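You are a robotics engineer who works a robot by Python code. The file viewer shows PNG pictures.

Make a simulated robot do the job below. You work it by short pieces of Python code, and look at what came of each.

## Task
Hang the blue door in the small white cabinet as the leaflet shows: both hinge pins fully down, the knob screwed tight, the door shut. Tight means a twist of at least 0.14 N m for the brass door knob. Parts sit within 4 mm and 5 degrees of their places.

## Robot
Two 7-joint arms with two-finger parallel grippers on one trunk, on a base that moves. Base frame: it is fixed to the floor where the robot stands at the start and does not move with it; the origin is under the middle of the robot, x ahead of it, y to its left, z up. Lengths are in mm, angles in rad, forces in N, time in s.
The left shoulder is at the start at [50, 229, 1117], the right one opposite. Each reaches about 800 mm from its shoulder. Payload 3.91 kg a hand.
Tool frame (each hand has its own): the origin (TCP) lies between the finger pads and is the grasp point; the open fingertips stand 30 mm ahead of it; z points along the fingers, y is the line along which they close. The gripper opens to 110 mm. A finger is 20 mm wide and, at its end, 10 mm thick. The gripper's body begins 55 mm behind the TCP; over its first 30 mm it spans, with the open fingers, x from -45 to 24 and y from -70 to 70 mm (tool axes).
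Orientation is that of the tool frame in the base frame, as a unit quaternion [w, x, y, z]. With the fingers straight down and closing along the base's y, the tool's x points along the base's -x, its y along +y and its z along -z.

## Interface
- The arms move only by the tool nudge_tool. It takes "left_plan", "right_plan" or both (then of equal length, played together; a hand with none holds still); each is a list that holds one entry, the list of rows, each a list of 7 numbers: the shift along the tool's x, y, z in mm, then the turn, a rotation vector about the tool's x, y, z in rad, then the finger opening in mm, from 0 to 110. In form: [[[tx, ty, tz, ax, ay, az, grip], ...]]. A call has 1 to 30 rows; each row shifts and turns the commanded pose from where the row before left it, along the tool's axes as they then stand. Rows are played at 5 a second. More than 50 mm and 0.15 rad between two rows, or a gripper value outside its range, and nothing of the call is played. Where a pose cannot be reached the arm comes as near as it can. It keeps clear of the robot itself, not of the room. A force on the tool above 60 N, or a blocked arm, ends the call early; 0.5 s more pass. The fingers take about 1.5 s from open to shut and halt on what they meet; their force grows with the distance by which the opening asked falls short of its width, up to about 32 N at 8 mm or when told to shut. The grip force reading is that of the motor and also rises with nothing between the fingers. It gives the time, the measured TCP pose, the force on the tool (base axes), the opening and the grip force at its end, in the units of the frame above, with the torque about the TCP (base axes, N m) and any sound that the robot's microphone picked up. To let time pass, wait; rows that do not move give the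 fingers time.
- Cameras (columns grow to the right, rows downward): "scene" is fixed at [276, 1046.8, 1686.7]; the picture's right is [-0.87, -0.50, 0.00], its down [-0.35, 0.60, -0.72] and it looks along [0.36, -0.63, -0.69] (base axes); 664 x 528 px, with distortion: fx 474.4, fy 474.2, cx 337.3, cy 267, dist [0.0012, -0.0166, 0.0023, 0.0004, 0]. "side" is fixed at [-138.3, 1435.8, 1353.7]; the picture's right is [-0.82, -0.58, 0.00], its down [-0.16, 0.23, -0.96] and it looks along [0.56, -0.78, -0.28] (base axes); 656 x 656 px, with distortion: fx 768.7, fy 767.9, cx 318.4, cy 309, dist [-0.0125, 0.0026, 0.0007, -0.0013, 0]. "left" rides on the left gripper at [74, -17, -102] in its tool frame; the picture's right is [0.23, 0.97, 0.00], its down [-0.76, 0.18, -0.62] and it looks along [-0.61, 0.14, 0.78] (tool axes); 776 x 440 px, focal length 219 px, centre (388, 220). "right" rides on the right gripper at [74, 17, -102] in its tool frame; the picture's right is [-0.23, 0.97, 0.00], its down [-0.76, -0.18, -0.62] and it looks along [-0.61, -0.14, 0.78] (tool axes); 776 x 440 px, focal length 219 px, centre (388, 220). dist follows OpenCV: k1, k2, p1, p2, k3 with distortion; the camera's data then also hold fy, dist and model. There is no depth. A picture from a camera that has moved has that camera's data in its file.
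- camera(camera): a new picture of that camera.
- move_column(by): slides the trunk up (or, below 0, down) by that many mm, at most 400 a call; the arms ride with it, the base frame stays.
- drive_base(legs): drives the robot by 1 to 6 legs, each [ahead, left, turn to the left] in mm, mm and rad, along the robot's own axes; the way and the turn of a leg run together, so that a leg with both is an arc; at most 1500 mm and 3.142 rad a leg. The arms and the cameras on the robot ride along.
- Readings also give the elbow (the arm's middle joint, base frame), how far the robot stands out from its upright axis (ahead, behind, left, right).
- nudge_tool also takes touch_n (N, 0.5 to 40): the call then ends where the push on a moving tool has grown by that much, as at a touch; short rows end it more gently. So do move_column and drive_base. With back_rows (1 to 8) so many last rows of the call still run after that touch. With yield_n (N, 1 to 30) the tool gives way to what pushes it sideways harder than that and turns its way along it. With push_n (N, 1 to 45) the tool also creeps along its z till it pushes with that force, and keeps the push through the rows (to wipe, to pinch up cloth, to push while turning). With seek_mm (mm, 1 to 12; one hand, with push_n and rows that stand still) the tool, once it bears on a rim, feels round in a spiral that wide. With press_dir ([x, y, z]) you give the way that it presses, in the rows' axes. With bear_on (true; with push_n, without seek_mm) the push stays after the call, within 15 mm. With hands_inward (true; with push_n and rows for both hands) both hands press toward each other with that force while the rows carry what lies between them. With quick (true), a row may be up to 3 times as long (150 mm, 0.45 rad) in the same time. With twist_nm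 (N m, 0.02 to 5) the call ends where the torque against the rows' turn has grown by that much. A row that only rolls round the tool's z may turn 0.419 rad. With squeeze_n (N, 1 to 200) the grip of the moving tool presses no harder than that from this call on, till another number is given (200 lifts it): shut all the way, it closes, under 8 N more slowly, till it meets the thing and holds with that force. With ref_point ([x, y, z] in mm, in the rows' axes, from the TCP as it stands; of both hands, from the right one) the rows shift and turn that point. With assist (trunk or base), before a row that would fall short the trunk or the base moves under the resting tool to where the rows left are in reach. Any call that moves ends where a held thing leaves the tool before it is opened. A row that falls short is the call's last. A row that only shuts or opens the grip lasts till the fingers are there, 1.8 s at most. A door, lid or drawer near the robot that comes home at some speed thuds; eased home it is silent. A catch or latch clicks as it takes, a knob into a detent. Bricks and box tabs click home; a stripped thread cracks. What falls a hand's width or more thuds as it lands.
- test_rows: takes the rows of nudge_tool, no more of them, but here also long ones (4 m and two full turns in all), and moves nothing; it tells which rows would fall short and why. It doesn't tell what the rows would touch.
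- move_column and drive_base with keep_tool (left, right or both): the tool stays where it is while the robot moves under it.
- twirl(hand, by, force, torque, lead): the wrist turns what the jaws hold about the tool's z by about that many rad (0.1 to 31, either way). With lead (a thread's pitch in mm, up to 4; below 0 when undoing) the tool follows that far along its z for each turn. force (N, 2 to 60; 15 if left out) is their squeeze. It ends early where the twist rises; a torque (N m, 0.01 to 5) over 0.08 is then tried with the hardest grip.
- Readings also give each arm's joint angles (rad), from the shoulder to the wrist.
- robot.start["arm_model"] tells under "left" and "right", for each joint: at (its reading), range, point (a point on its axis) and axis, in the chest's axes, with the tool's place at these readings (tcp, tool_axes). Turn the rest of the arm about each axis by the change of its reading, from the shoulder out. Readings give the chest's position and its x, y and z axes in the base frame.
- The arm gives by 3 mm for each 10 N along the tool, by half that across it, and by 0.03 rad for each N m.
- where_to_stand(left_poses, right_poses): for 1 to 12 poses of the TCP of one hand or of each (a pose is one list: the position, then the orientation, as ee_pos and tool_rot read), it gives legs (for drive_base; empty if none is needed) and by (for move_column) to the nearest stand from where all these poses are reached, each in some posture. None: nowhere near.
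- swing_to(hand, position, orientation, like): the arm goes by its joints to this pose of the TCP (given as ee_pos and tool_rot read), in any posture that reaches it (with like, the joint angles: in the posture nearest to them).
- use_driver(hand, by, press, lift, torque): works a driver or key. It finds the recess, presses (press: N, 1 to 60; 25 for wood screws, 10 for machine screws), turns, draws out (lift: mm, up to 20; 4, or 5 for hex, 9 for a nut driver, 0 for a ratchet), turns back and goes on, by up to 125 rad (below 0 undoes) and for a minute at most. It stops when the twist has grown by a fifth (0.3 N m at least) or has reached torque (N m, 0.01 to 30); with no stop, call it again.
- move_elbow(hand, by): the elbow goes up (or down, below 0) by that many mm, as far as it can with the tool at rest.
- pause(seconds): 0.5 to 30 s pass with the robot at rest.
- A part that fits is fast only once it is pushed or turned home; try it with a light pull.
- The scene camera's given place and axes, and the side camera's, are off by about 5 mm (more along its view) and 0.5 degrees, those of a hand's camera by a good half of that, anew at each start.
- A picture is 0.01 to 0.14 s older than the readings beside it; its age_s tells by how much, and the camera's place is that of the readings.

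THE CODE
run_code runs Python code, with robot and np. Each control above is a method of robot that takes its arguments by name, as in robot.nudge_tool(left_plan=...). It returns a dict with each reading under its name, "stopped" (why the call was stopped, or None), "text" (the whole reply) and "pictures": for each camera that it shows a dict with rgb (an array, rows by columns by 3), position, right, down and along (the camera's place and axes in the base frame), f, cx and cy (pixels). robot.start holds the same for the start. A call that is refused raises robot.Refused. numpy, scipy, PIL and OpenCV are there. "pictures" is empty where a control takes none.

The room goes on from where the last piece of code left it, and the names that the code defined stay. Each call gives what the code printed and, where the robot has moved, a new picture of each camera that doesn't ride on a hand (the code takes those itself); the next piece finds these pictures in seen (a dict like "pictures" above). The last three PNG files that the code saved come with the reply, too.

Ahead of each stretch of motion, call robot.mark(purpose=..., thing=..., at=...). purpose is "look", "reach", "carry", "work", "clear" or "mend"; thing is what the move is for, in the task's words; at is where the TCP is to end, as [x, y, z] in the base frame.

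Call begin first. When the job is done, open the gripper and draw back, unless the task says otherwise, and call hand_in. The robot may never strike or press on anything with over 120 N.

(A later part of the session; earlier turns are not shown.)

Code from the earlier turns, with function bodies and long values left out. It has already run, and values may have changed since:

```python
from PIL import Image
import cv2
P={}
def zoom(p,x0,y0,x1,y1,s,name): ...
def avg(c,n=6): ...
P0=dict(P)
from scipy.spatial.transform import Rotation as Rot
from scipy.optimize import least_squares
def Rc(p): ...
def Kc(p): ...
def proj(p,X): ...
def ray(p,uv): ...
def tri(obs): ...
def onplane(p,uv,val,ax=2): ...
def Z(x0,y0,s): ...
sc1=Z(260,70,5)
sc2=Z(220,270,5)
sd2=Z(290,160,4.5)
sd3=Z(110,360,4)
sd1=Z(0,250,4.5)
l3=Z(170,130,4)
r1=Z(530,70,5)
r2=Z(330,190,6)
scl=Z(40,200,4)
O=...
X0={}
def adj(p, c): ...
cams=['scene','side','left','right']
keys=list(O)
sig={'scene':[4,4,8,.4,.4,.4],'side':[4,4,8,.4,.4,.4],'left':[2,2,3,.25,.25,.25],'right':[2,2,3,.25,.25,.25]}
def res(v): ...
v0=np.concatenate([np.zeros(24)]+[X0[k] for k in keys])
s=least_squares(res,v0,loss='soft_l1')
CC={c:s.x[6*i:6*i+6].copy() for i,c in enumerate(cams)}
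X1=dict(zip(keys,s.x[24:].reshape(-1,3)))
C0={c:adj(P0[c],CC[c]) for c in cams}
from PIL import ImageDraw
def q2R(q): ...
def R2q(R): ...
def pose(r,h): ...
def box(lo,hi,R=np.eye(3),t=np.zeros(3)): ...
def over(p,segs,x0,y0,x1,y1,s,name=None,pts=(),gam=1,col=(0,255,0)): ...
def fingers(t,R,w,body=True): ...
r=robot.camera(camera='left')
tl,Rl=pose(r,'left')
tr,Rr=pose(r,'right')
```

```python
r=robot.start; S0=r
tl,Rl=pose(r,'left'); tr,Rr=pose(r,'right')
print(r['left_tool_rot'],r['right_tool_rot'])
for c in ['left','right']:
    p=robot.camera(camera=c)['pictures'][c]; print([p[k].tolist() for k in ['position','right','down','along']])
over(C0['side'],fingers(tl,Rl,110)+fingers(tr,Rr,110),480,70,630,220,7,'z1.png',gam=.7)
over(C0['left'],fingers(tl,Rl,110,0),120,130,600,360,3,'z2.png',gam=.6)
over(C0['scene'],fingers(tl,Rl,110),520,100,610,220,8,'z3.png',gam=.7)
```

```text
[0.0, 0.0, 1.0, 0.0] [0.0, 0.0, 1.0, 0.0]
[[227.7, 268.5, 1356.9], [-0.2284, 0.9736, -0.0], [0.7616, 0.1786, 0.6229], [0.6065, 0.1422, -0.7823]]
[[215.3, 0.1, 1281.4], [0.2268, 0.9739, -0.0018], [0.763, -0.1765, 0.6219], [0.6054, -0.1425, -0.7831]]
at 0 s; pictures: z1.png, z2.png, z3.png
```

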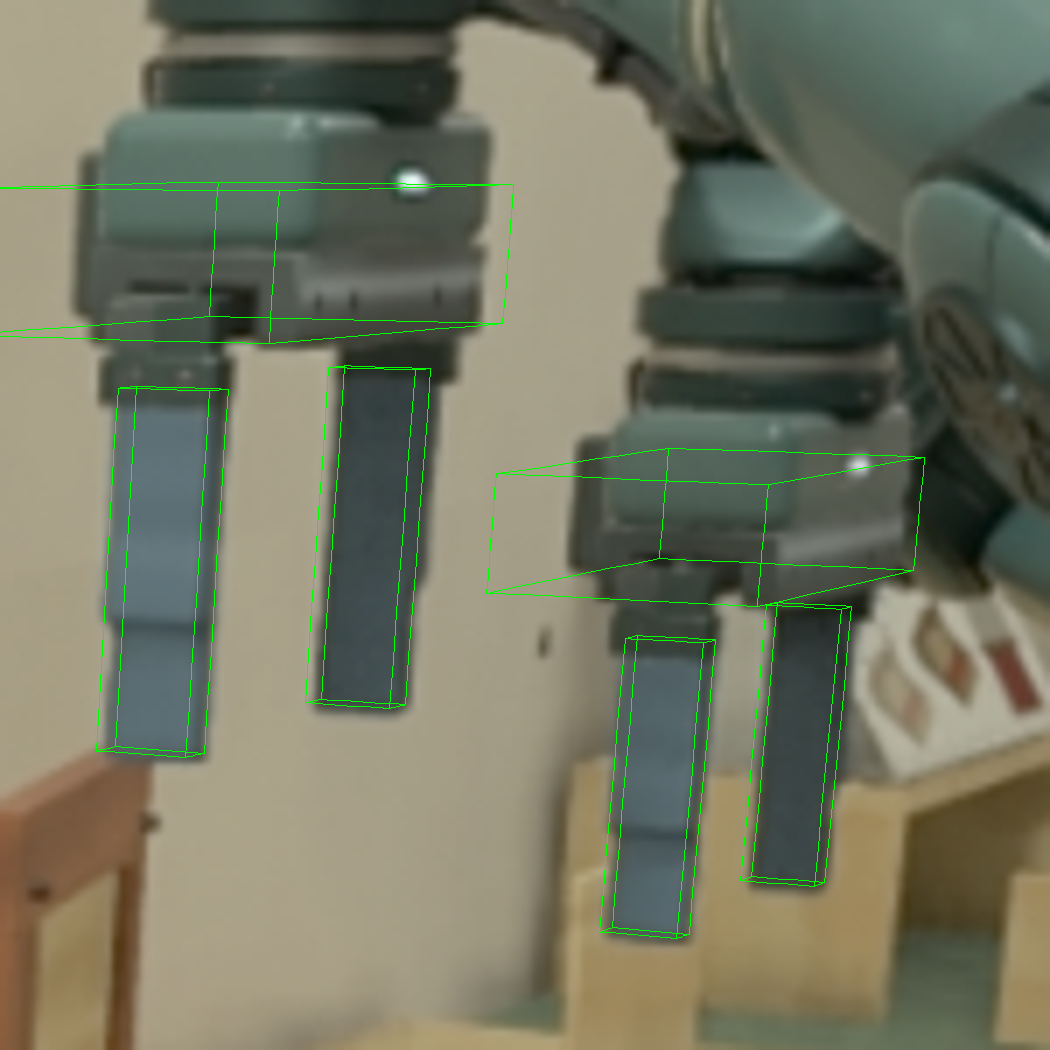

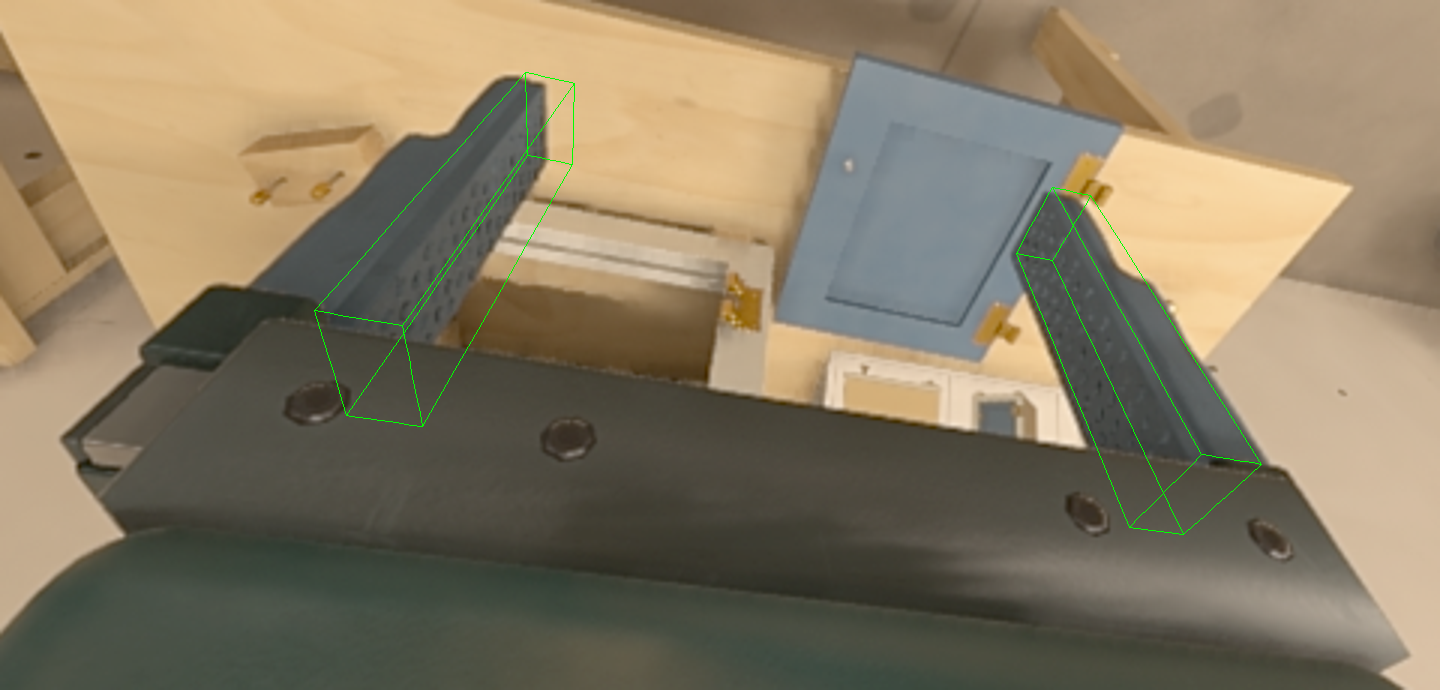

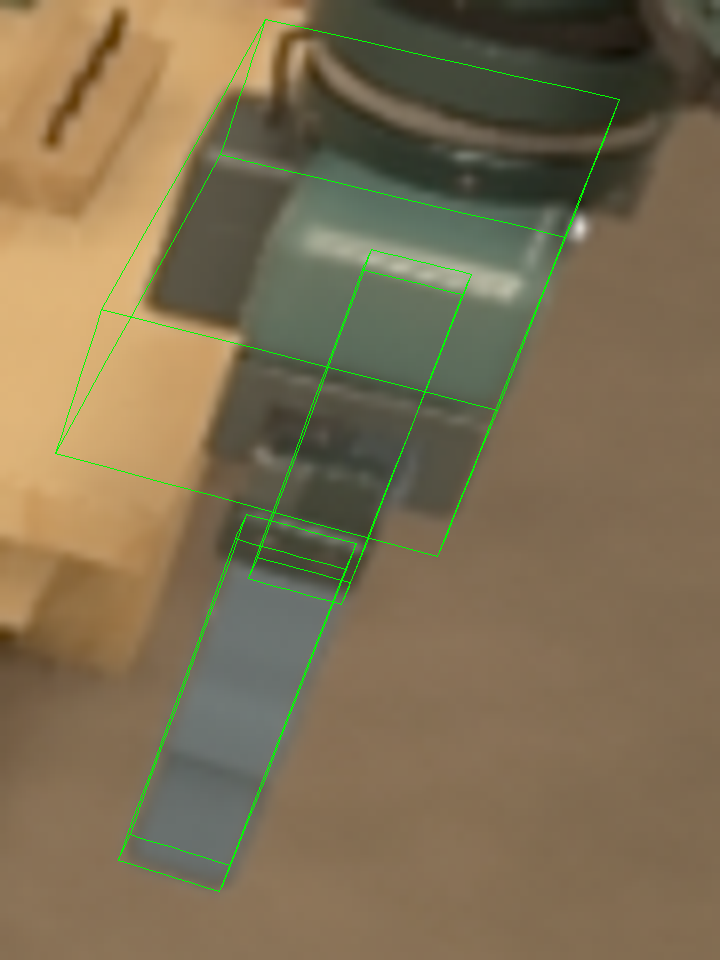

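```python
AM=robot.start['arm_model']
def rv(a): return cv2.Rodrigues(np.array(a,float))[0]
Rx=lambda d:rv([np.radians(d),0,0]); Ry=lambda d:rv([0,np.radians(d),0]); Rz=lambda d:rv([0,0,np.radians(d)])
def fk(h,q):
    m=AM[h]; R=np.eye(3); t=np.zeros(3); pts=[];axs=[]
    for i in range(7):
        a=np.array(m['axis'][i]);a=a/np.linalg.norm(a);p=np.array(m['point'][i])
        pts.append(R@p+t);axs.append(R@a)
        Ri=rv(a*(q[i]-m['at'][i])); t=t+R@(p-Ri@p); R=R@Ri
    return R@np.array(m['tcp'])+t, R@np.array(m['tool_axes']).T, np.array(pts),np.array(axs)
def ik(h,t,R,chest,q0,w=1.):
    lo,hi=np.array(AM[h]['range']).T; mid=(lo+hi)/2; half=(hi-lo)/2
    def f(q):
        a,B,_,_=fk(h,q)
        return np.r_[a+chest-t,300*Rot.from_matrix(B@R.T).as_rotvec(),w*((q-mid)/half)**3,.15*(q-q0)]
    s=least_squares(f,np.clip(q0,lo+.01,hi-.01),bounds=(lo,hi))
    return s.x,np.linalg.norm(s.fun[:6]),fk(h,s.x)[2][3]+chest
def fr(z,x):
    z=np.array(z,float);z/=np.linalg.norm(z);x=np.array(x,float);x=x-z*(x@z);x/=np.linalg.norm(x);return np.stack([x,np.cross(z,x),z],1)
def chain(h,chest,poses,q=None):
    q=np.array(AM[h]['at']) if q is None else q
    t0,R0,_,_=fk(h,q); t0=t0+chest
    for n,t,R in poses:
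        t=np.array(t,float); d=Rot.from_matrix(R@R0.T).as_rotvec(); em=0;j6=9
        for a in np.linspace(0,1,7)[1:]:
            q,e,el=ik(h,t0+(t-t0)*a,rv(d*a)@R0,chest,q); em=max(em,e); j6=min(j6,q[5])
        print(h,n,q.round(2),'err',round(e,1),round(em,1),'minj6',round(j6,2),'elbow',el.round()); t0,R0=t,R
    return q
RL=fr([1,0,0],[0,-1,0]); RRt=fr([0,0,-1],[0,1,0])
for chest,yaw,pit,c in [((120,250,1220),0,90,(480,250,1180)),((120,250,1220),-45,70,(470,250,1170)),((120,250,1117),-70,55,(460,250,1100))]:
    chest=np.array(chest,float); D=Rz(yaw)@Ry(-pit); u=D[:,0]; c=np.array(c,float); print(chest,yaw,pit)
    ql=chain('left',chest,[('grasp',(431,482,796),RL),('lift',(440,470,900),Ry(-25)@RL),('hand',c-147*u,D@RL),('sup',(570,220,1020),RL),('push',(622,220,1020),RL),('knob',(631,786,800),fr([0,0,-1],[1,-1,0])),('stud',(600,45,918),fr([1,0,0],[0,0,1]))])
    qr=chain('right',chest,[('pre',c+200*u,D@Ry(90)@RRt),('hand',c+147*u,D@Ry(90)@RRt),('place',(620,153,1125),Ry(-7)@RRt),('pin',(622,-101,835),Ry(12)@fr([1,0,0],[0,0,1])),('up',(615,290,1190),Ry(12)@fr([1,0,0],[0,0,1])),('low',(615,290,925),Ry(12)@fr([1,0,0],[0,0,1]))])
for n,uv in [('battenB',sd3(797,525)),('battenB2',sd3(751,508)),('battenT',sd3(451,394))]: print(n,onplane(C0['side'],uv,751))
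print('edge',onplane(C0['scene'],sc2(610,1098),751),onplane(C0['side'],(176,610),751),'foot',onplane(C0['scene'],(517,475),20))
```

```text
[ 120.  250. 1220.] 0 90
left grasp [-0.37  0.69 -0.81  1.71 -1.82 -1.04 -2.42] err 0.0 56.5 minj6 -1.04 elbow [ 92. 664. 983.]
left lift [-0.31  0.7  -0.82  1.79 -2.08 -1.27 -2.37] err 0.0 0.0 minj6 -1.27 elbow [107. 666. 981.]
left hand [ 0.49  0.07 -1.22  1.11 -2.63 -1.87 -2.58] err 0.0 0.0 minj6 -1.87 elbow [322. 483. 949.]
left sup [-0.33 -0.4  -0.52  1.8  -2.23 -0.34 -3.  ] err 56.6 56.6 minj6 -1.68 elbow [ 96. 349. 948.]
left push [-0.11 -0.4  -0.44  1.63 -2.14 -0.36 -3.  ] err 61.8 61.8 minj6 -0.36 elbow [157. 350. 938.]
left knob [ 1.06  0.79 -1.4   0.52 -1.57  1.16 -1.08] err 0.0 145.1 minj6 -0.23 elbow [ 374.  686. 1109.]
left stud [ 1.44 -0.4  -2.28  1.33 -2.86  1.58  2.26] err 86.7 86.7 minj6 0.8 elbow [ 445.  344. 1171.]
right pre [ 2.51  0.14 -1.71  1.23 -0.68  1.87 -0.41] err 0.0 0.0 minj6 1.69 elbow [ 356.   -4. 1467.]
right hand [ 2.42  0.21 -1.69  1.43 -0.75  1.75 -0.32] err 0.0 0.0 minj6 1.75 elbow [ 375.  -23. 1449.]
right place [ 1.94  0.47 -1.79  1.59 -1.35  1.47 -0.49] err 0.0 0.0 minj6 1.47 elbow [ 437. -102. 1320.]
right pin [-0.15  0.2   0.19  1.6  -2.    0.22 -0.95] err 0.0 0.0 minj6 0.22 elbow [144. -43. 917.]
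right up [ 0.12 -0.4  -0.18  2.14 -2.86  0.79 -0.53] err 181.4 181.4 minj6 0.45 elbow [224. 146. 941.]
right low [ 0.41  0.07 -1.13  1.61 -0.88 -1.2  -1.82] err 0.0 167.0 minj6 -1.2 elbow [302.  19. 939.]
[ 120.  250. 1220.] -45 70
left grasp [-0.37  0.69 -0.81  1.71 -1.82 -1.04 -2.42] err 0.0 56.5 minj6 -1.04 elbow [ 92. 664. 983.]
left lift [-0.31  0.7  -0.82  1.79 -2.08 -1.27 -2.37] err 0.0 0.0 minj6 -1.27 elbow [107. 666. 981.]
left hand [ 0.43  0.45 -1.43  1.61 -2.47 -1.56 -2.02] err 0.0 0.0 minj6 -1.56 elbow [294. 596. 960.]
left sup [-0.33 -0.4  -0.52  1.8  -2.23 -0.34 -3.  ] err 56.6 56.6 minj6 -1.38 elbow [ 96. 349. 948.]
left push [-0.11 -0.4  -0.44  1.63 -2.14 -0.36 -3.  ] err 61.8 61.8 minj6 -0.36 elbow [157. 350. 938.]
left knob [ 1.06  0.79 -1.4   0.52 -1.57  1.16 -1.08] err 0.0 145.1 minj6 -0.23 elbow [ 374.  686. 1109.]
left stud [ 1.44 -0.4  -2.28  1.33 -2.86  1.58  2.26] err 86.7 86.7 minj6 0.8 elbow [ 445.  344. 1171.]
right pre [ 2.33  0.33 -1.72  1.22 -0.56  1.84  0.27] err 0.0 0.0 minj6 1.72 elbow [ 389.  -61. 1424.]
right hand [ 2.25  0.39 -1.67  1.42 -0.63  1.7   0.36] err 0.0 0.0 minj6 1.7 elbow [ 401.  -78. 1403.]
right place [ 1.94  0.47 -1.79  1.59 -1.35  1.47 -0.49] err 0.0 0.0 minj6 1.47 elbow [ 437. -102. 1320.]
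right pin [-0.15  0.2   0.19  1.6  -2.    0.22 -0.95] err 0.0 0.0 minj6 0.22 elbow [144. -43. 917.]
right up [ 0.12 -0.4  -0.18  2.14 -2.86  0.79 -0.53] err 181.4 181.4 minj6 0.45 elbow [224. 146. 941.]
right low [ 0.41  0.07 -1.13  1.61 -0.88 -1.2  -1.82] err 0.0 167.0 minj6 -1.2 elbow [302.  19. 939.]
[ 120.  250. 1117.] -70 55
left grasp [-0.19  1.   -1.09  2.14 -1.49 -1.25 -2.7 ] err 0.0 68.6 minj6 -1.25 elbow [144. 730. 936.]
left lift [-0.47  0.78 -0.63  2.2  -1.98 -1.08 -2.59] err 0.0 0.0 minj6 -1.24 elbow [ 80. 689. 906.]
left hand [ 0.67  0.83 -1.59  1.97 -2.39 -1.31 -1.65] err 0.0 0.0 minj6 -1.31 elbow [308. 695. 941.]
left sup [-0.36 -0.4  -0.43  2.13 -2.86  0.13 -2.38] err 117.8 117.8 minj6 -1.08 elbow [ 88. 350. 847.]
left push [-0.1  -0.4  -0.3   1.98 -2.86  0.22 -2.28] err 121.0 121.0 minj6 0.15 elbow [161. 352. 833.]
left knob [ 1.26  1.01 -1.49  0.89 -1.58  1.33 -0.91] err 0.0 127.3 minj6 0.64 elbow [ 345.  730. 1063.]
left stud [ 1.58 -0.4  -2.14  1.41 -2.86  1.66  2.15] err 49.6 49.6 minj6 0.97 elbow [ 449.  342. 1109.]
right pre [ 2.21  0.69 -1.5   1.49 -0.57  1.67  0.75] err 0.0 0.0 minj6 1.67 elbow [ 371. -161. 1269.]
right hand [ 2.11  0.7  -1.45  1.65 -0.64  1.54  0.82] err 0.0 0.0 minj6 1.54 elbow [ 383. -163. 1248.]
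right place [ 2.16  0.41 -1.81  1.42 -1.15  1.6  -0.6 ] err 0.0 0.0 minj6 1.6 elbow [ 416.  -84. 1275.]
right pin [-0.1   0.08  0.35  1.93 -2.46  0.58 -0.55] err 0.0 0.0 minj6 0.58 elbow [157. -11. 808.]
right up [ 2.27  0.13 -1.83  1.89 -2.3   1.5   1.88] err 0.0 118.0 minj6 0.75 elbow [ 411.    1. 1312.]
right low [ 1.72 -0.07 -2.21  1.83 -2.82  1.66  2.28] err 0.0 0.0 minj6 1.52 elbow [ 477.   58. 1150.]
battenB [487.74 579.12 751.  ]
battenB2 [510.16 578.85 751.  ]
battenT [670.81 574.91 751.  ]
edge [447.26 730.28 751.  ] [451.11 898.7  751.  ] foot [ 73.54 135.71  20.  ]
at 0 s; pictures: none, as the robot has not moved
```

```python
ch0=np.array([0,-1,1116.]); ch1=np.array([90,370,1150.])
RLg=Rz(-1.5)@RL
def sols(h,t,R,ch,n=8):
    rng=np.random.default_rng(0); lo,hi=np.array(AM[h]['range']).T; out=[]
    for i in range(n):
        q=rng.uniform(lo,hi)*.6
        for k in range(3): q,e,el=ik(h,np.array(t,float),R,ch,q)
        if e<1 and not any(np.abs(q-o).max()<.4 for o in out): out.append(q); print('  ',q.round(2),el.round())
    return out
print('grasp'); s_=sols('left',(431,482,796),RLg,ch0)
print('pre'); sols('left',(370,484,796),RLg,ch0)
D=Rz(-45)@Ry(-70); u=D[:,0]; c=np.array([440,340,1110.])
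print('lifted'); sols('left',c-147*u,D@RL,ch0)
print('hand'); sols('left',c-147*u,D@RL,ch1)
print('sup'); sols('left',(600,240,1020),Rz(-40)@RL,ch1)
print('knob'); sols('left',(631,786,800),fr([0,0,-1],[1,-1,0]),ch1)
H=fr([1,0,0],[0,0,1])
qr=chain('right',ch1,[('pre',c+200*u,D@Ry(90)@RRt),('hand',c+147*u,D@Ry(90)@RRt),('place',(620,153,1125),Ry(-7)@RRt),('pin',(622,-101,835),Ry(12)@H),('up',(615,290,1190),Rz(10)@Ry(12)@H),('low',(615,290,925),Rz(10)@Ry(12)@H)])
for n,t,R in [('pin',(622,-101,835),Ry(12)@H),('pinB',(642,-159,835),Ry(12)@H),('up',(615,290,1190),Rz(10)@Ry(12)@H),('low',(615,290,925),Rz(10)@Ry(12)@H)]:
    print(n); sols('right',t,R,ch1)
```

```text
grasp
   [-0.03  1.35 -0.9   1.6   1.55  0.92  1.34] [  60.  527. 1033.]
   [-0.16  0.15  0.72  1.6   1.78 -0.73  0.01] [ 16. 289. 813.]
   [ 0.1   1.37 -1.06  1.6  -1.56 -0.95 -1.8 ] [  68.  528. 1038.]
pre
   [-0.06  1.47 -1.09  1.7   1.59  1.14  1.34] [  56.  535. 1066.]
   [-0.29  0.09  0.83  1.7   1.85 -0.83 -0.01] [-25. 270. 817.]
   [-0.73  0.77  0.26  1.7   0.55  0.47  1.83] [-81. 447. 939.]
   [-0.02  1.47 -1.13  1.7  -1.54 -1.15 -1.8 ] [  58.  535. 1067.]
lifted
   [ 0.01  0.74 -0.25  1.43  0.52  1.56  2.24] [ 72. 433. 884.]
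   [ 0.41 -0.21  1.06  1.43 -0.81  1.72 -3.  ] [182. 182. 839.]
   [ 0.14  0.93 -0.6   1.43 -2.38 -1.69 -1.08] [ 93. 470. 927.]
hand
   [ 0.13  0.27 -1.02  1.6   0.33  1.36  1.37] [191. 665. 851.]
   [ 0.47  0.38 -1.47  1.6  -2.44 -1.53 -2.08] [276. 695. 888.]
sup
   [ 1.13  0.26 -1.52  1.78  2.74  0.8  -0.04] [ 416.  660. 1020.]
   [ 0.51  0.   -0.84  1.78 -0.13 -0.6   2.05] [303. 585. 886.]
knob
   [ 1.24  0.86 -1.54  1.04 -1.65  1.27 -0.59] [ 346.  821. 1080.]
   [ 1.25 -0.16  1.55  1.04 -1.31 -1.38  1.46] [ 433.  568. 1052.]
   [ 1.07  0.84 -1.2   1.04  1.29 -1.39  2.53] [ 338.  816. 1049.]
right pre [ 2.36  0.39 -1.74  1.22 -0.55  1.88  0.23] err 0.0 0.0 minj6 1.72 elbow [ 350.   41. 1356.]
right hand [ 2.28  0.46 -1.69  1.44 -0.62  1.75  0.32] err 0.0 0.0 minj6 1.75 elbow [ 360.   22. 1334.]
right place [ 2.07  0.67 -1.82  1.44 -1.28  1.61 -0.83] err 0.0 0.0 minj6 1.61 elbow [ 367.  -35. 1269.]
right pin [-0.07  0.65  0.13  1.51 -1.81  0.21 -0.7 ] err 0.0 0.0 minj6 0.21 elbow [142. -48. 904.]
right up [ 1.88  0.68 -1.62  2.15 -2.64  1.3   1.52] err 0.0 17.0 minj6 0.61 elbow [ 381.  -39. 1227.]
right low [ 1.95  0.02 -2.57  1.99 -2.86  1.39  2.57] err 47.7 47.7 minj6 1.18 elbow [ 435.  146. 1248.]
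pin
   [-0.07  0.63  0.14  1.51 -1.81  0.23 -0.71] [142. -45. 901.]
   [ 0.1   0.21  0.57  1.51  1.16 -0.67  2.09] [186.  64. 852.]
   [-0.07  0.91 -0.17  1.51 -1.09 -0.06 -1.13] [ 147. -102.  957.]
   [ 0.3   1.22 -0.89  1.51 -1.28 -0.41 -0.55] [ 188. -145. 1038.]
pinB
   [ 0.06  0.76  0.05  1.27 -1.14  0.26 -1.28] [173. -73. 928.]
   [ 0.59  1.23 -1.2   1.27 -1.65 -0.42 -0.04] [ 214. -144. 1053.]
up
   [ 1.91  0.68 -1.65  2.15 -2.64  1.29  1.54] [ 380.  -38. 1232.]
   [ 1.79  0.68 -1.52  2.15  0.48 -1.33 -1.69] [ 387.  -39. 1205.]
low
   [ 0.73  0.61 -1.26  1.99 -0.42 -1.1  -1.76] [321. -22. 957.]
   [-0.03 -0.32 -0.18  1.99 -0.12 -0.65  2.93] [152. 241. 856.]
at 0 s; pictures: none, as the robot has not moved
```

```python
def sheet(ims,name):
    W=sum(i.width for i in ims); Hh=max(i.height for i in ims); o=Image.new('RGB',(W,Hh)); x=0
    for i in ims: o.paste(i,(x,0)); x+=i.width
    o.save(name)
sheet([over(C0['side'],[],316,222,346,270,20,gam=.6),over(C0['side'],[],316,320,346,368,20,gam=.6)],'z1.png')
sheet([over(C0['scene'],[],340,394,380,426,18,gam=.8),over(C0['right'],[],676,104,726,146,14,gam=.8)],'z2.png')
LAST=robot.start
def path(t0,R0,wps,n=None,vmax=35,wmax=.13,ease=True):
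    # smooth path through waypoints [(t,R)], returns poses
    from scipy.interpolate import PchipInterpolator
    from scipy.spatial.transform import Slerp
    T=np.array([t0]+[np.array(w[0],float) for w in wps]); Rs=[R0]+[w[1] for w in wps]
    c=[max(np.linalg.norm(T[i+1]-T[i])/vmax,np.linalg.norm(Rot.from_matrix(Rs[i+1]@Rs[i].T).as_rotvec())/wmax,1e-3) for i in range(len(wps))]
    s=np.r_[0,np.cumsum(c)]
    if n is None: n=max(2,int(np.ceil(s[-1]*(1.25 if ease else 1))))
    a=np.linspace(0,1,n+1)
    if ease:
        g=np.linspace(0,1,201); v=np.minimum(1,np.minimum(g,1-g)/.2); cs=np.r_[0,np.cumsum((v[1:]+v[:-1])/2)]; a=np.interp(a,g,cs/cs[-1])
    ss=np.clip(a*s[-1],0,s[-1])
    return list(zip(PchipInterpolator(s,T)(ss),Slerp(s,Rot.from_matrix(Rs))(ss).as_matrix()))
def rows(ps,g0,g1=None):
    g1=g0 if g1 is None else g1; out=[]; n=len(ps)-1
    for i in range(n):
        (t,R),(t2,R2)=ps[i],ps[i+1]
        out.append([*map(float,R.T@(t2-t)),*map(float,Rot.from_matrix(R.T@R2).as_rotvec()),float(g0+(g1-g0)*(i+1)/n)])
    return out
ps=path(*pose(LAST,'left'),[((325,440,940),Rot.from_rotvec(.75*Rot.from_matrix(RLg@Rl.T).as_rotvec()).as_matrix()@Rl),((360,484,796),RLg)])
rw=rows(ps,110,46); print(len(rw),np.abs(np.array(rw)).max(0))
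print(robot.test_rows(left_plan=[rw])['text'])
```

```text
21 [  5.79  31.33  20.86   0.07   0.07   0.07 106.95]
left hand would fall short: row 20 (row 20: joint 7 at its end (1 is at the shoulder); short by 14.0 mm and 0.052 rad; another posture of the arm reaches the last pose; with assist the robot looks for a place from which the rows are in reach)
at 0 s; pictures: scene, side, z1.png, z2.png
```

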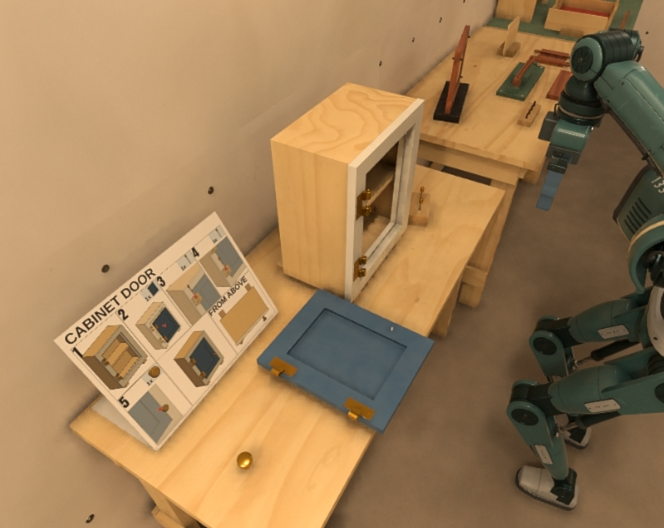

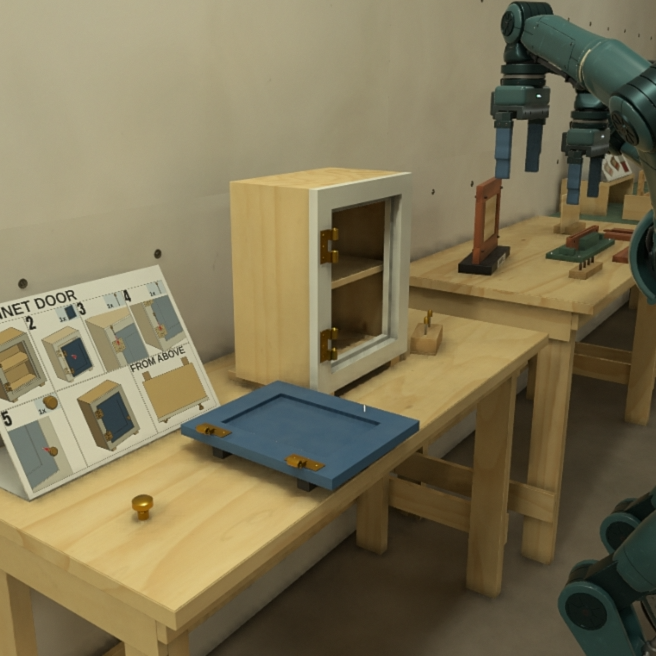

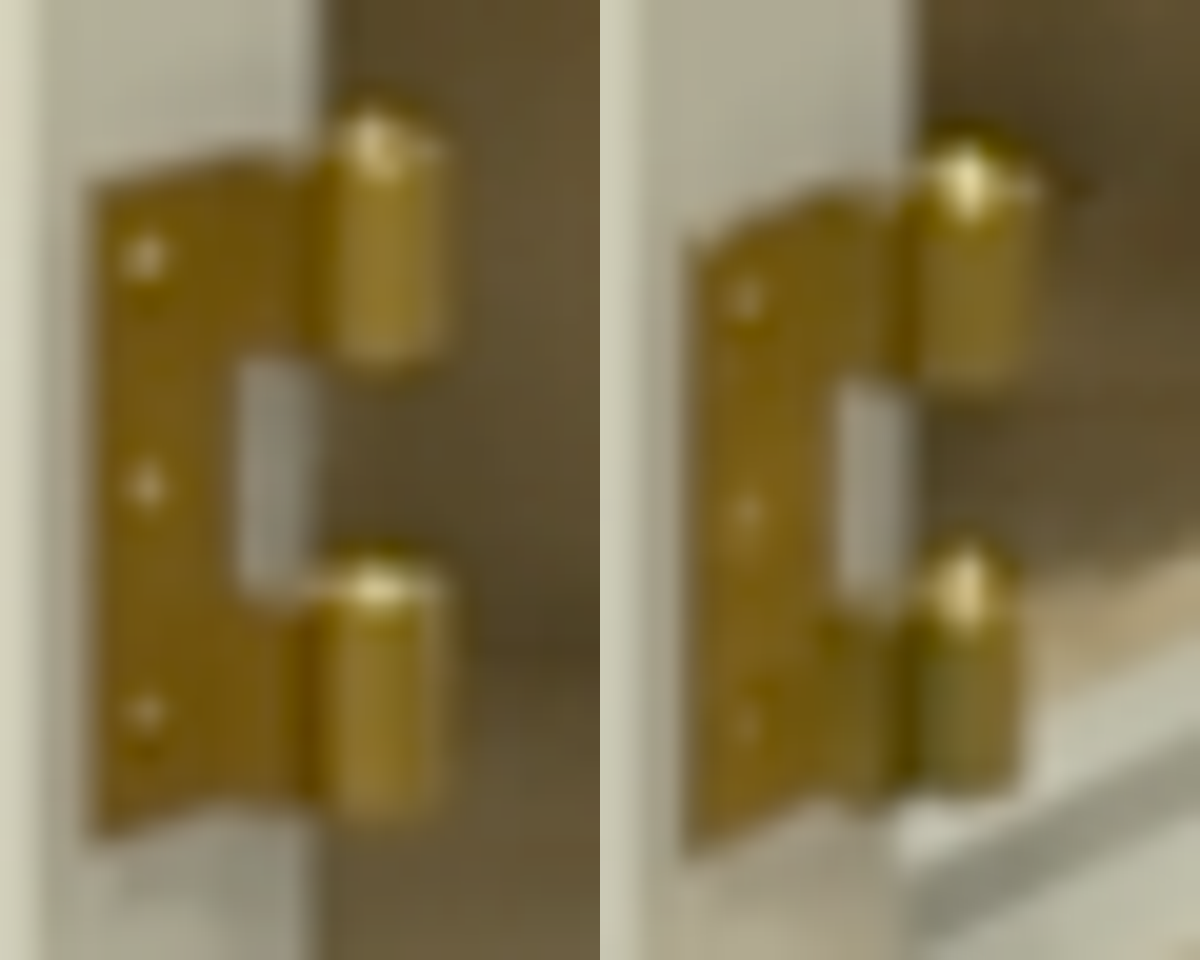

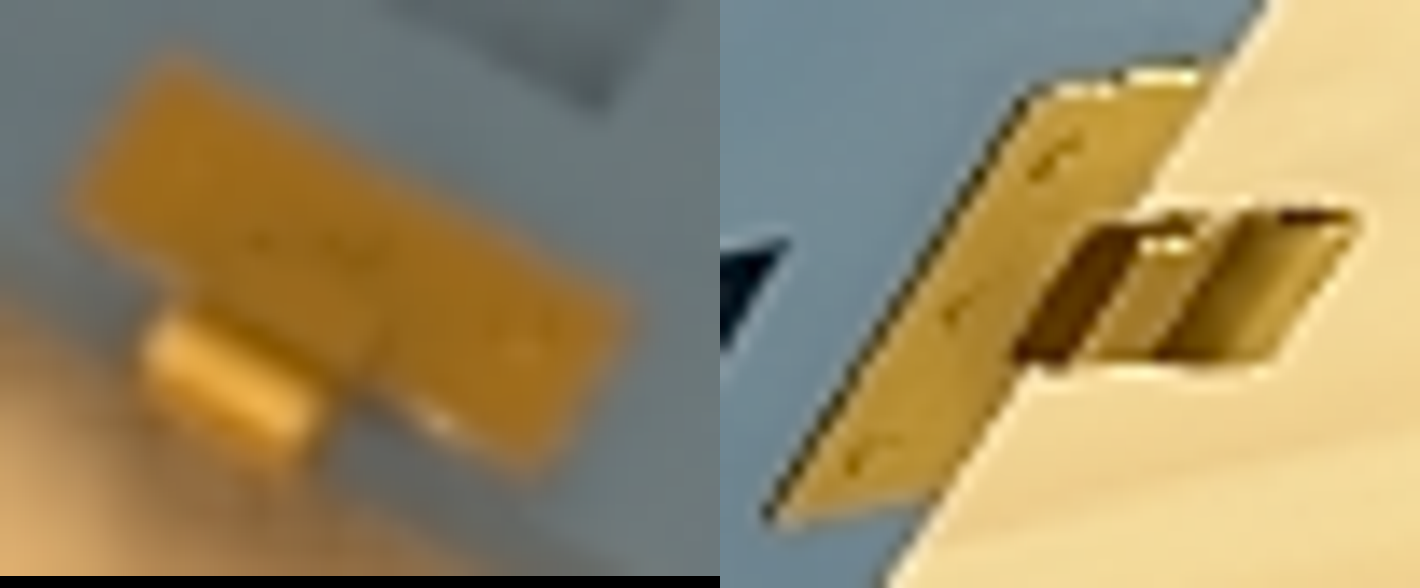

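```python
tgt=np.array([335,484,805.])
q1,e,el=ik('left',tgt,RLg,ch0,np.array([-0.3,1.2,-0.7,1.7,1.35,1.0,1.3]),w=.3); print(q1,e,el)
q0=np.array(AM['left']['at'])
for a in np.linspace(0,1,11):
    t,R,pts,_=fk('left',q0+(q1-q0)*a); print((t+ch0).round(),R[:,2].round(2),(pts[3]+ch0).round())
for name,wps in [('a',[((330,420,1000),Rz(90)@Rl@Rx(20)),((345,484,796),RLg)]),('b',[((370,400,1050),RLg),((345,484,796),RLg)]),('c',[((345,484,796),RLg@Rz(180))])]:
    rw=rows(path(tl,Rl,wps,vmax=45,wmax=.145),110,46); print(name,len(rw))
    try: print(robot.test_rows(left_plan=[rw])['text'])
    except Exception as ex: print(ex)
```

```text
[-0.29  1.54 -0.97  1.77  1.6   1.26  1.34] 0.000148548726660801 [  53.21  537.32 1087.23]
[ 302.  286. 1253.] [ 0.  0. -1.] [  76.  450. 1332.]
[ 299.  283. 1217.] [-0.21 -0.29 -0.93] [  81.  467. 1311.]
[ 300.  279. 1195.] [-0.35 -0.57 -0.74] [  86.  483. 1289.]
[ 308.  278. 1181.] [-0.38 -0.8  -0.46] [  88.  498. 1265.]
[ 326.  287. 1169.] [-0.3  -0.94 -0.14] [  88.  510. 1241.]
[ 351.  308. 1150.] [-0.11 -0.98  0.16] [  87.  520. 1215.]
[ 378.  339. 1117.] [ 0.16 -0.91  0.39] [  84.  528. 1189.]
[ 398.  379. 1064.] [ 0.46 -0.74  0.49] [  79.  534. 1163.]
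[403. 421. 990.] [ 0.74 -0.51  0.45] [  72.  537. 1137.]
[383. 458. 901.] [ 0.93 -0.26  0.27] [  63.  538. 1112.]
[335. 484. 805.] [ 1.   -0.03  0.  ] [  53.  537. 1087.]
a 25
left hand would fall short: row 24 (row 24: joint 7 at its end (1 is at the shoulder); short by 7.0 mm and 0.035 rad; another posture of the arm reaches the last pose; with assist the robot looks for a place from which the rows are in reach)
b 26
left hand would fall short: row 24, 25, 26 (row 24: joint 7 at its end (1 is at the shoulder); short by 8.0 mm and 0.0 rad; another posture of the arm reaches the last pose; with assist the robot looks for a place from which the rows are in reach)
c 19
left hand would fall short: row 8, 9, 10, 11, 12, 13, 14, 15, 16, 17, 18, 19 (row 8: joint 4 at its end (1 is at the shoulder); short by 18.0 mm and 0.07 rad; another posture of the arm reaches the last pose; with assist the robot looks for a place from which the rows are in reach)
at 0 s; pictures: scene, side
```

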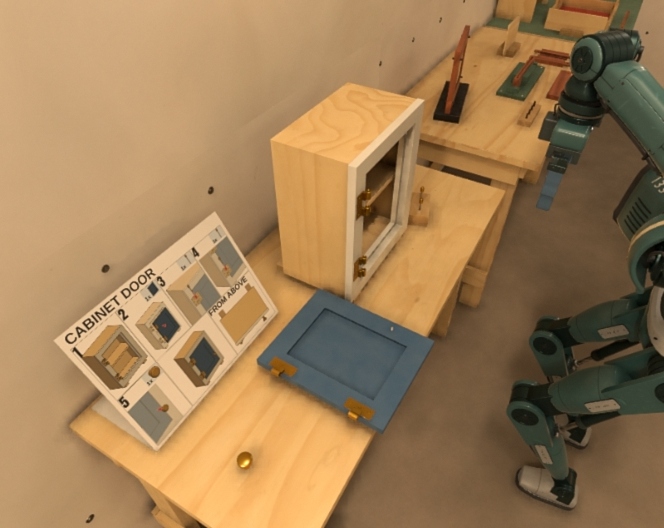

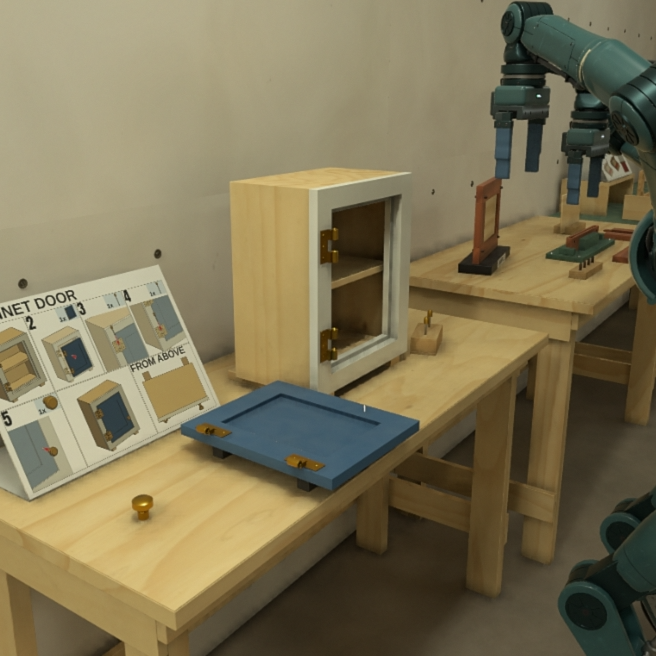

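```python
VIEWS=[]
def snap(tag,cs=('scene','side','left','right'),n=5):
    v={c:avg(c,n) for c in cs}; v['r']=LAST; v['tag']=tag; VIEWS.append(v); return v
def show(r,hs=('left','right')):
    global LAST; LAST=r
    print('t',r['time'],'stopped',r['stopped'],'base',r['robot x, y, heading'],'chest',r['chest position'])
    for h in hs: print(' ',h,r[h+'_ee_pos'],r[h+'_tool_rot'],'F',r[h+'_ft_force'],'M',r[h+'_moment'],'w',r[h+'_gripper_width'],r[h+'_finger_force'],'q',r[h+'_joint angles'],'el',r[h+'_elbow'])
    known=('time','left_','right_','trunk','robot x','stands','chest')
    for l in r['text'].split('\n'):
        if l and not l.startswith(known): print('  >',l)
VIEWS.append({**P0,'r':robot.start,'tag':'start'})
robot.mark(purpose='reach',thing='blue door',at=[433,482,796])
r=robot.swing_to(hand='left',position=[345,484,810],orientation=R2q(RLg),like=[-0.3,1.3,-0.7,1.77,1.4,1.05,1.4]); show(r)
v=snap('pre1')
Dw=Rz(-1.5); d0=np.array([421,482,805.])
doorsegs=box([0,-127,-18],[314,127,0],Dw,d0)
over(adj(v['left'],CC['left']),doorsegs+fingers(*pose(r,'left'),110,0),0,0,776,440,2,'z1.png',gam=.8)
```

```text
t 4.8 stopped None base [1.0, 1.7, 0.006] chest [0.0, -1.0, 1116.4]
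  left [345.4, 485.8, 809.2] [-0.494, 0.493, -0.506, 0.507] F [-0.7, -0.2, 0.3] M [-0.03, 0.01, -0.01] w 109.9 0.1 q [-0.592, 1.525, -0.62, 1.777, 1.593, 1.211, 1.333] el [49.0, 540.6, 1085.7]
  right [288.3, -17.2, 1180.2] [0.0, 0.0, 1.0, 0.0] F [0.2, 0.8, 0.1] M [0.03, 0.0, 0.0] w 109.9 0.1 q [2.058, 0.283, -1.206, 1.815, -0.963, 1.892, -1.417] el [315.0, -296.9, 1263.9]
at 5 s; pictures: scene, side, z1.png
```

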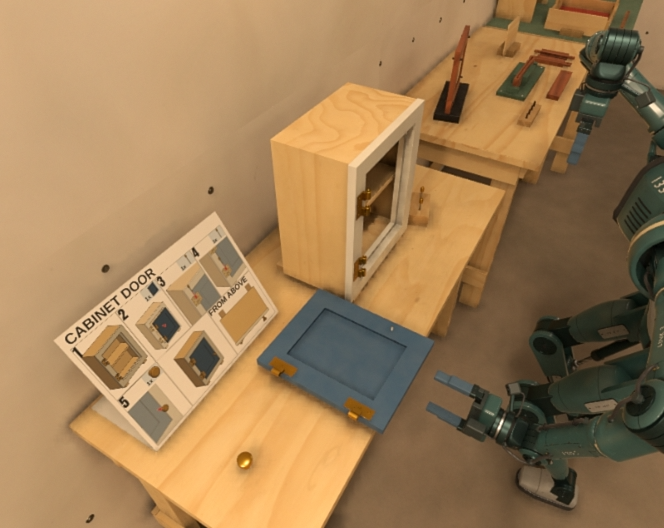

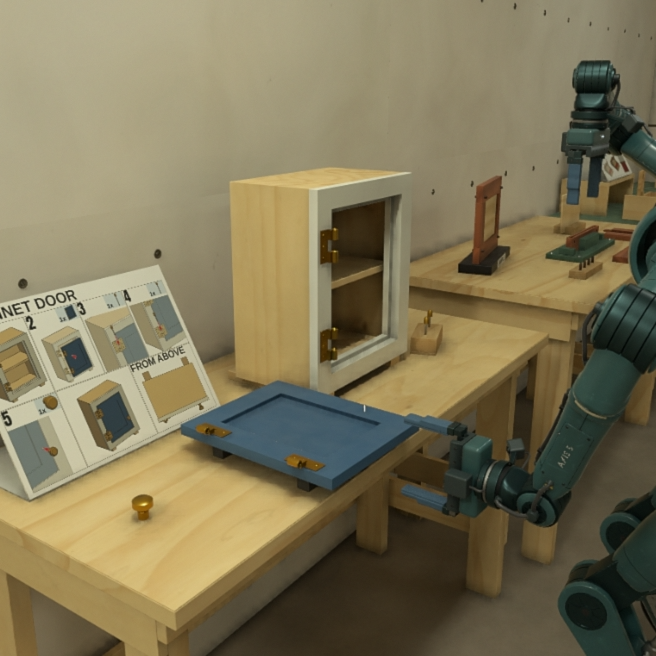

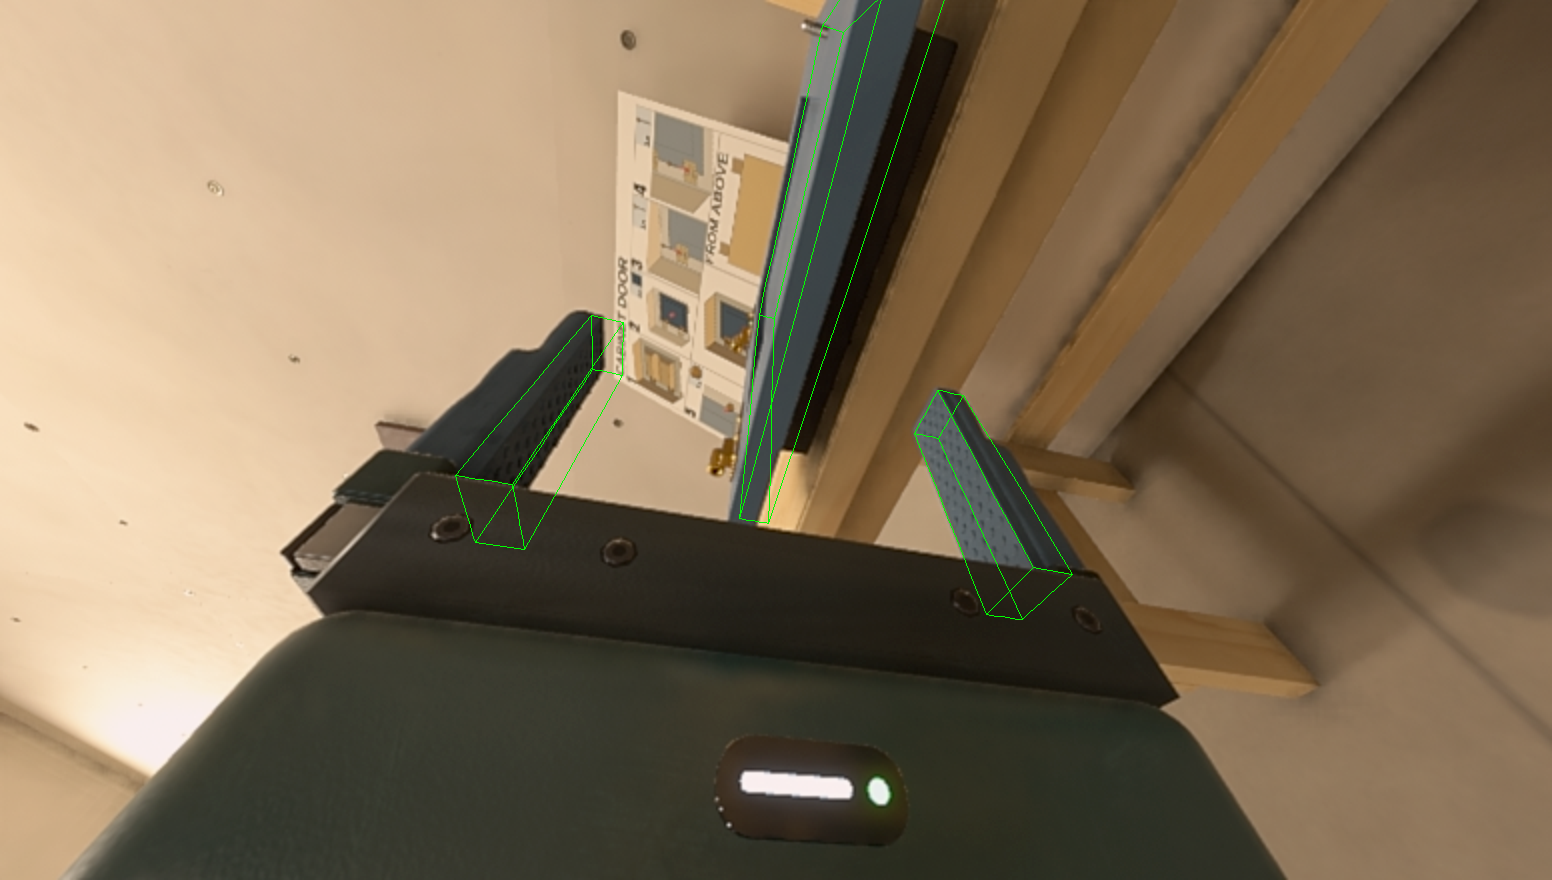

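```python
for v in VIEWS:
    for h in ['left','right']:
        t,R=pose(v['r'],h); print(v['tag'],h,R.T@(v[h]['position']-t),(Rc(v[h])@R).round(4).tolist())
v=VIEWS[1]; t,R=pose(v['r'],'left')
sheet([over(v['left'],[],270,145,320,195,12,gam=.5),over(v['left'],[],445,185,495,235,12,gam=.6)],'z1.png')
sheet([over(v['right'],[],275,180,325,230,12,gam=.5),over(v['right'],[],450,145,500,195,12,gam=.6)],'z2.png')
sheet([over(adj(v['side'],CC['side']),fingers(t,R,110,0),390,400,480,530,7,gam=.6),over(adj(v['scene'],CC['scene']),fingers(t,R,110,0),415,360,505,450,9,gam=.6)],'z3.png')
```

```text
start left [  74.7  -18.4 -103.4] [[0.2283, 0.9736, 0.0], [-0.7616, 0.1786, -0.6229], [-0.6065, 0.1422, 0.7823]]
start right [  73.    17.2 -101.2] [[-0.2268, 0.9739, 0.0018], [-0.7629, -0.1765, -0.6219], [-0.6054, -0.1425, 0.7831]]
pre1 left [  77.33  -18.41 -103.99] [[0.2281, 0.9736, 0.0004], [-0.7615, 0.1787, -0.6231], [-0.6067, 0.1419, 0.7822]]
pre1 right [  73.    17.2 -101.2] [[-0.2269, 0.9739, 0.0018], [-0.763, -0.1766, -0.6218], [-0.6053, -0.1425, 0.7831]]
at 5 s; pictures: z1.png, z2.png, z3.png
```

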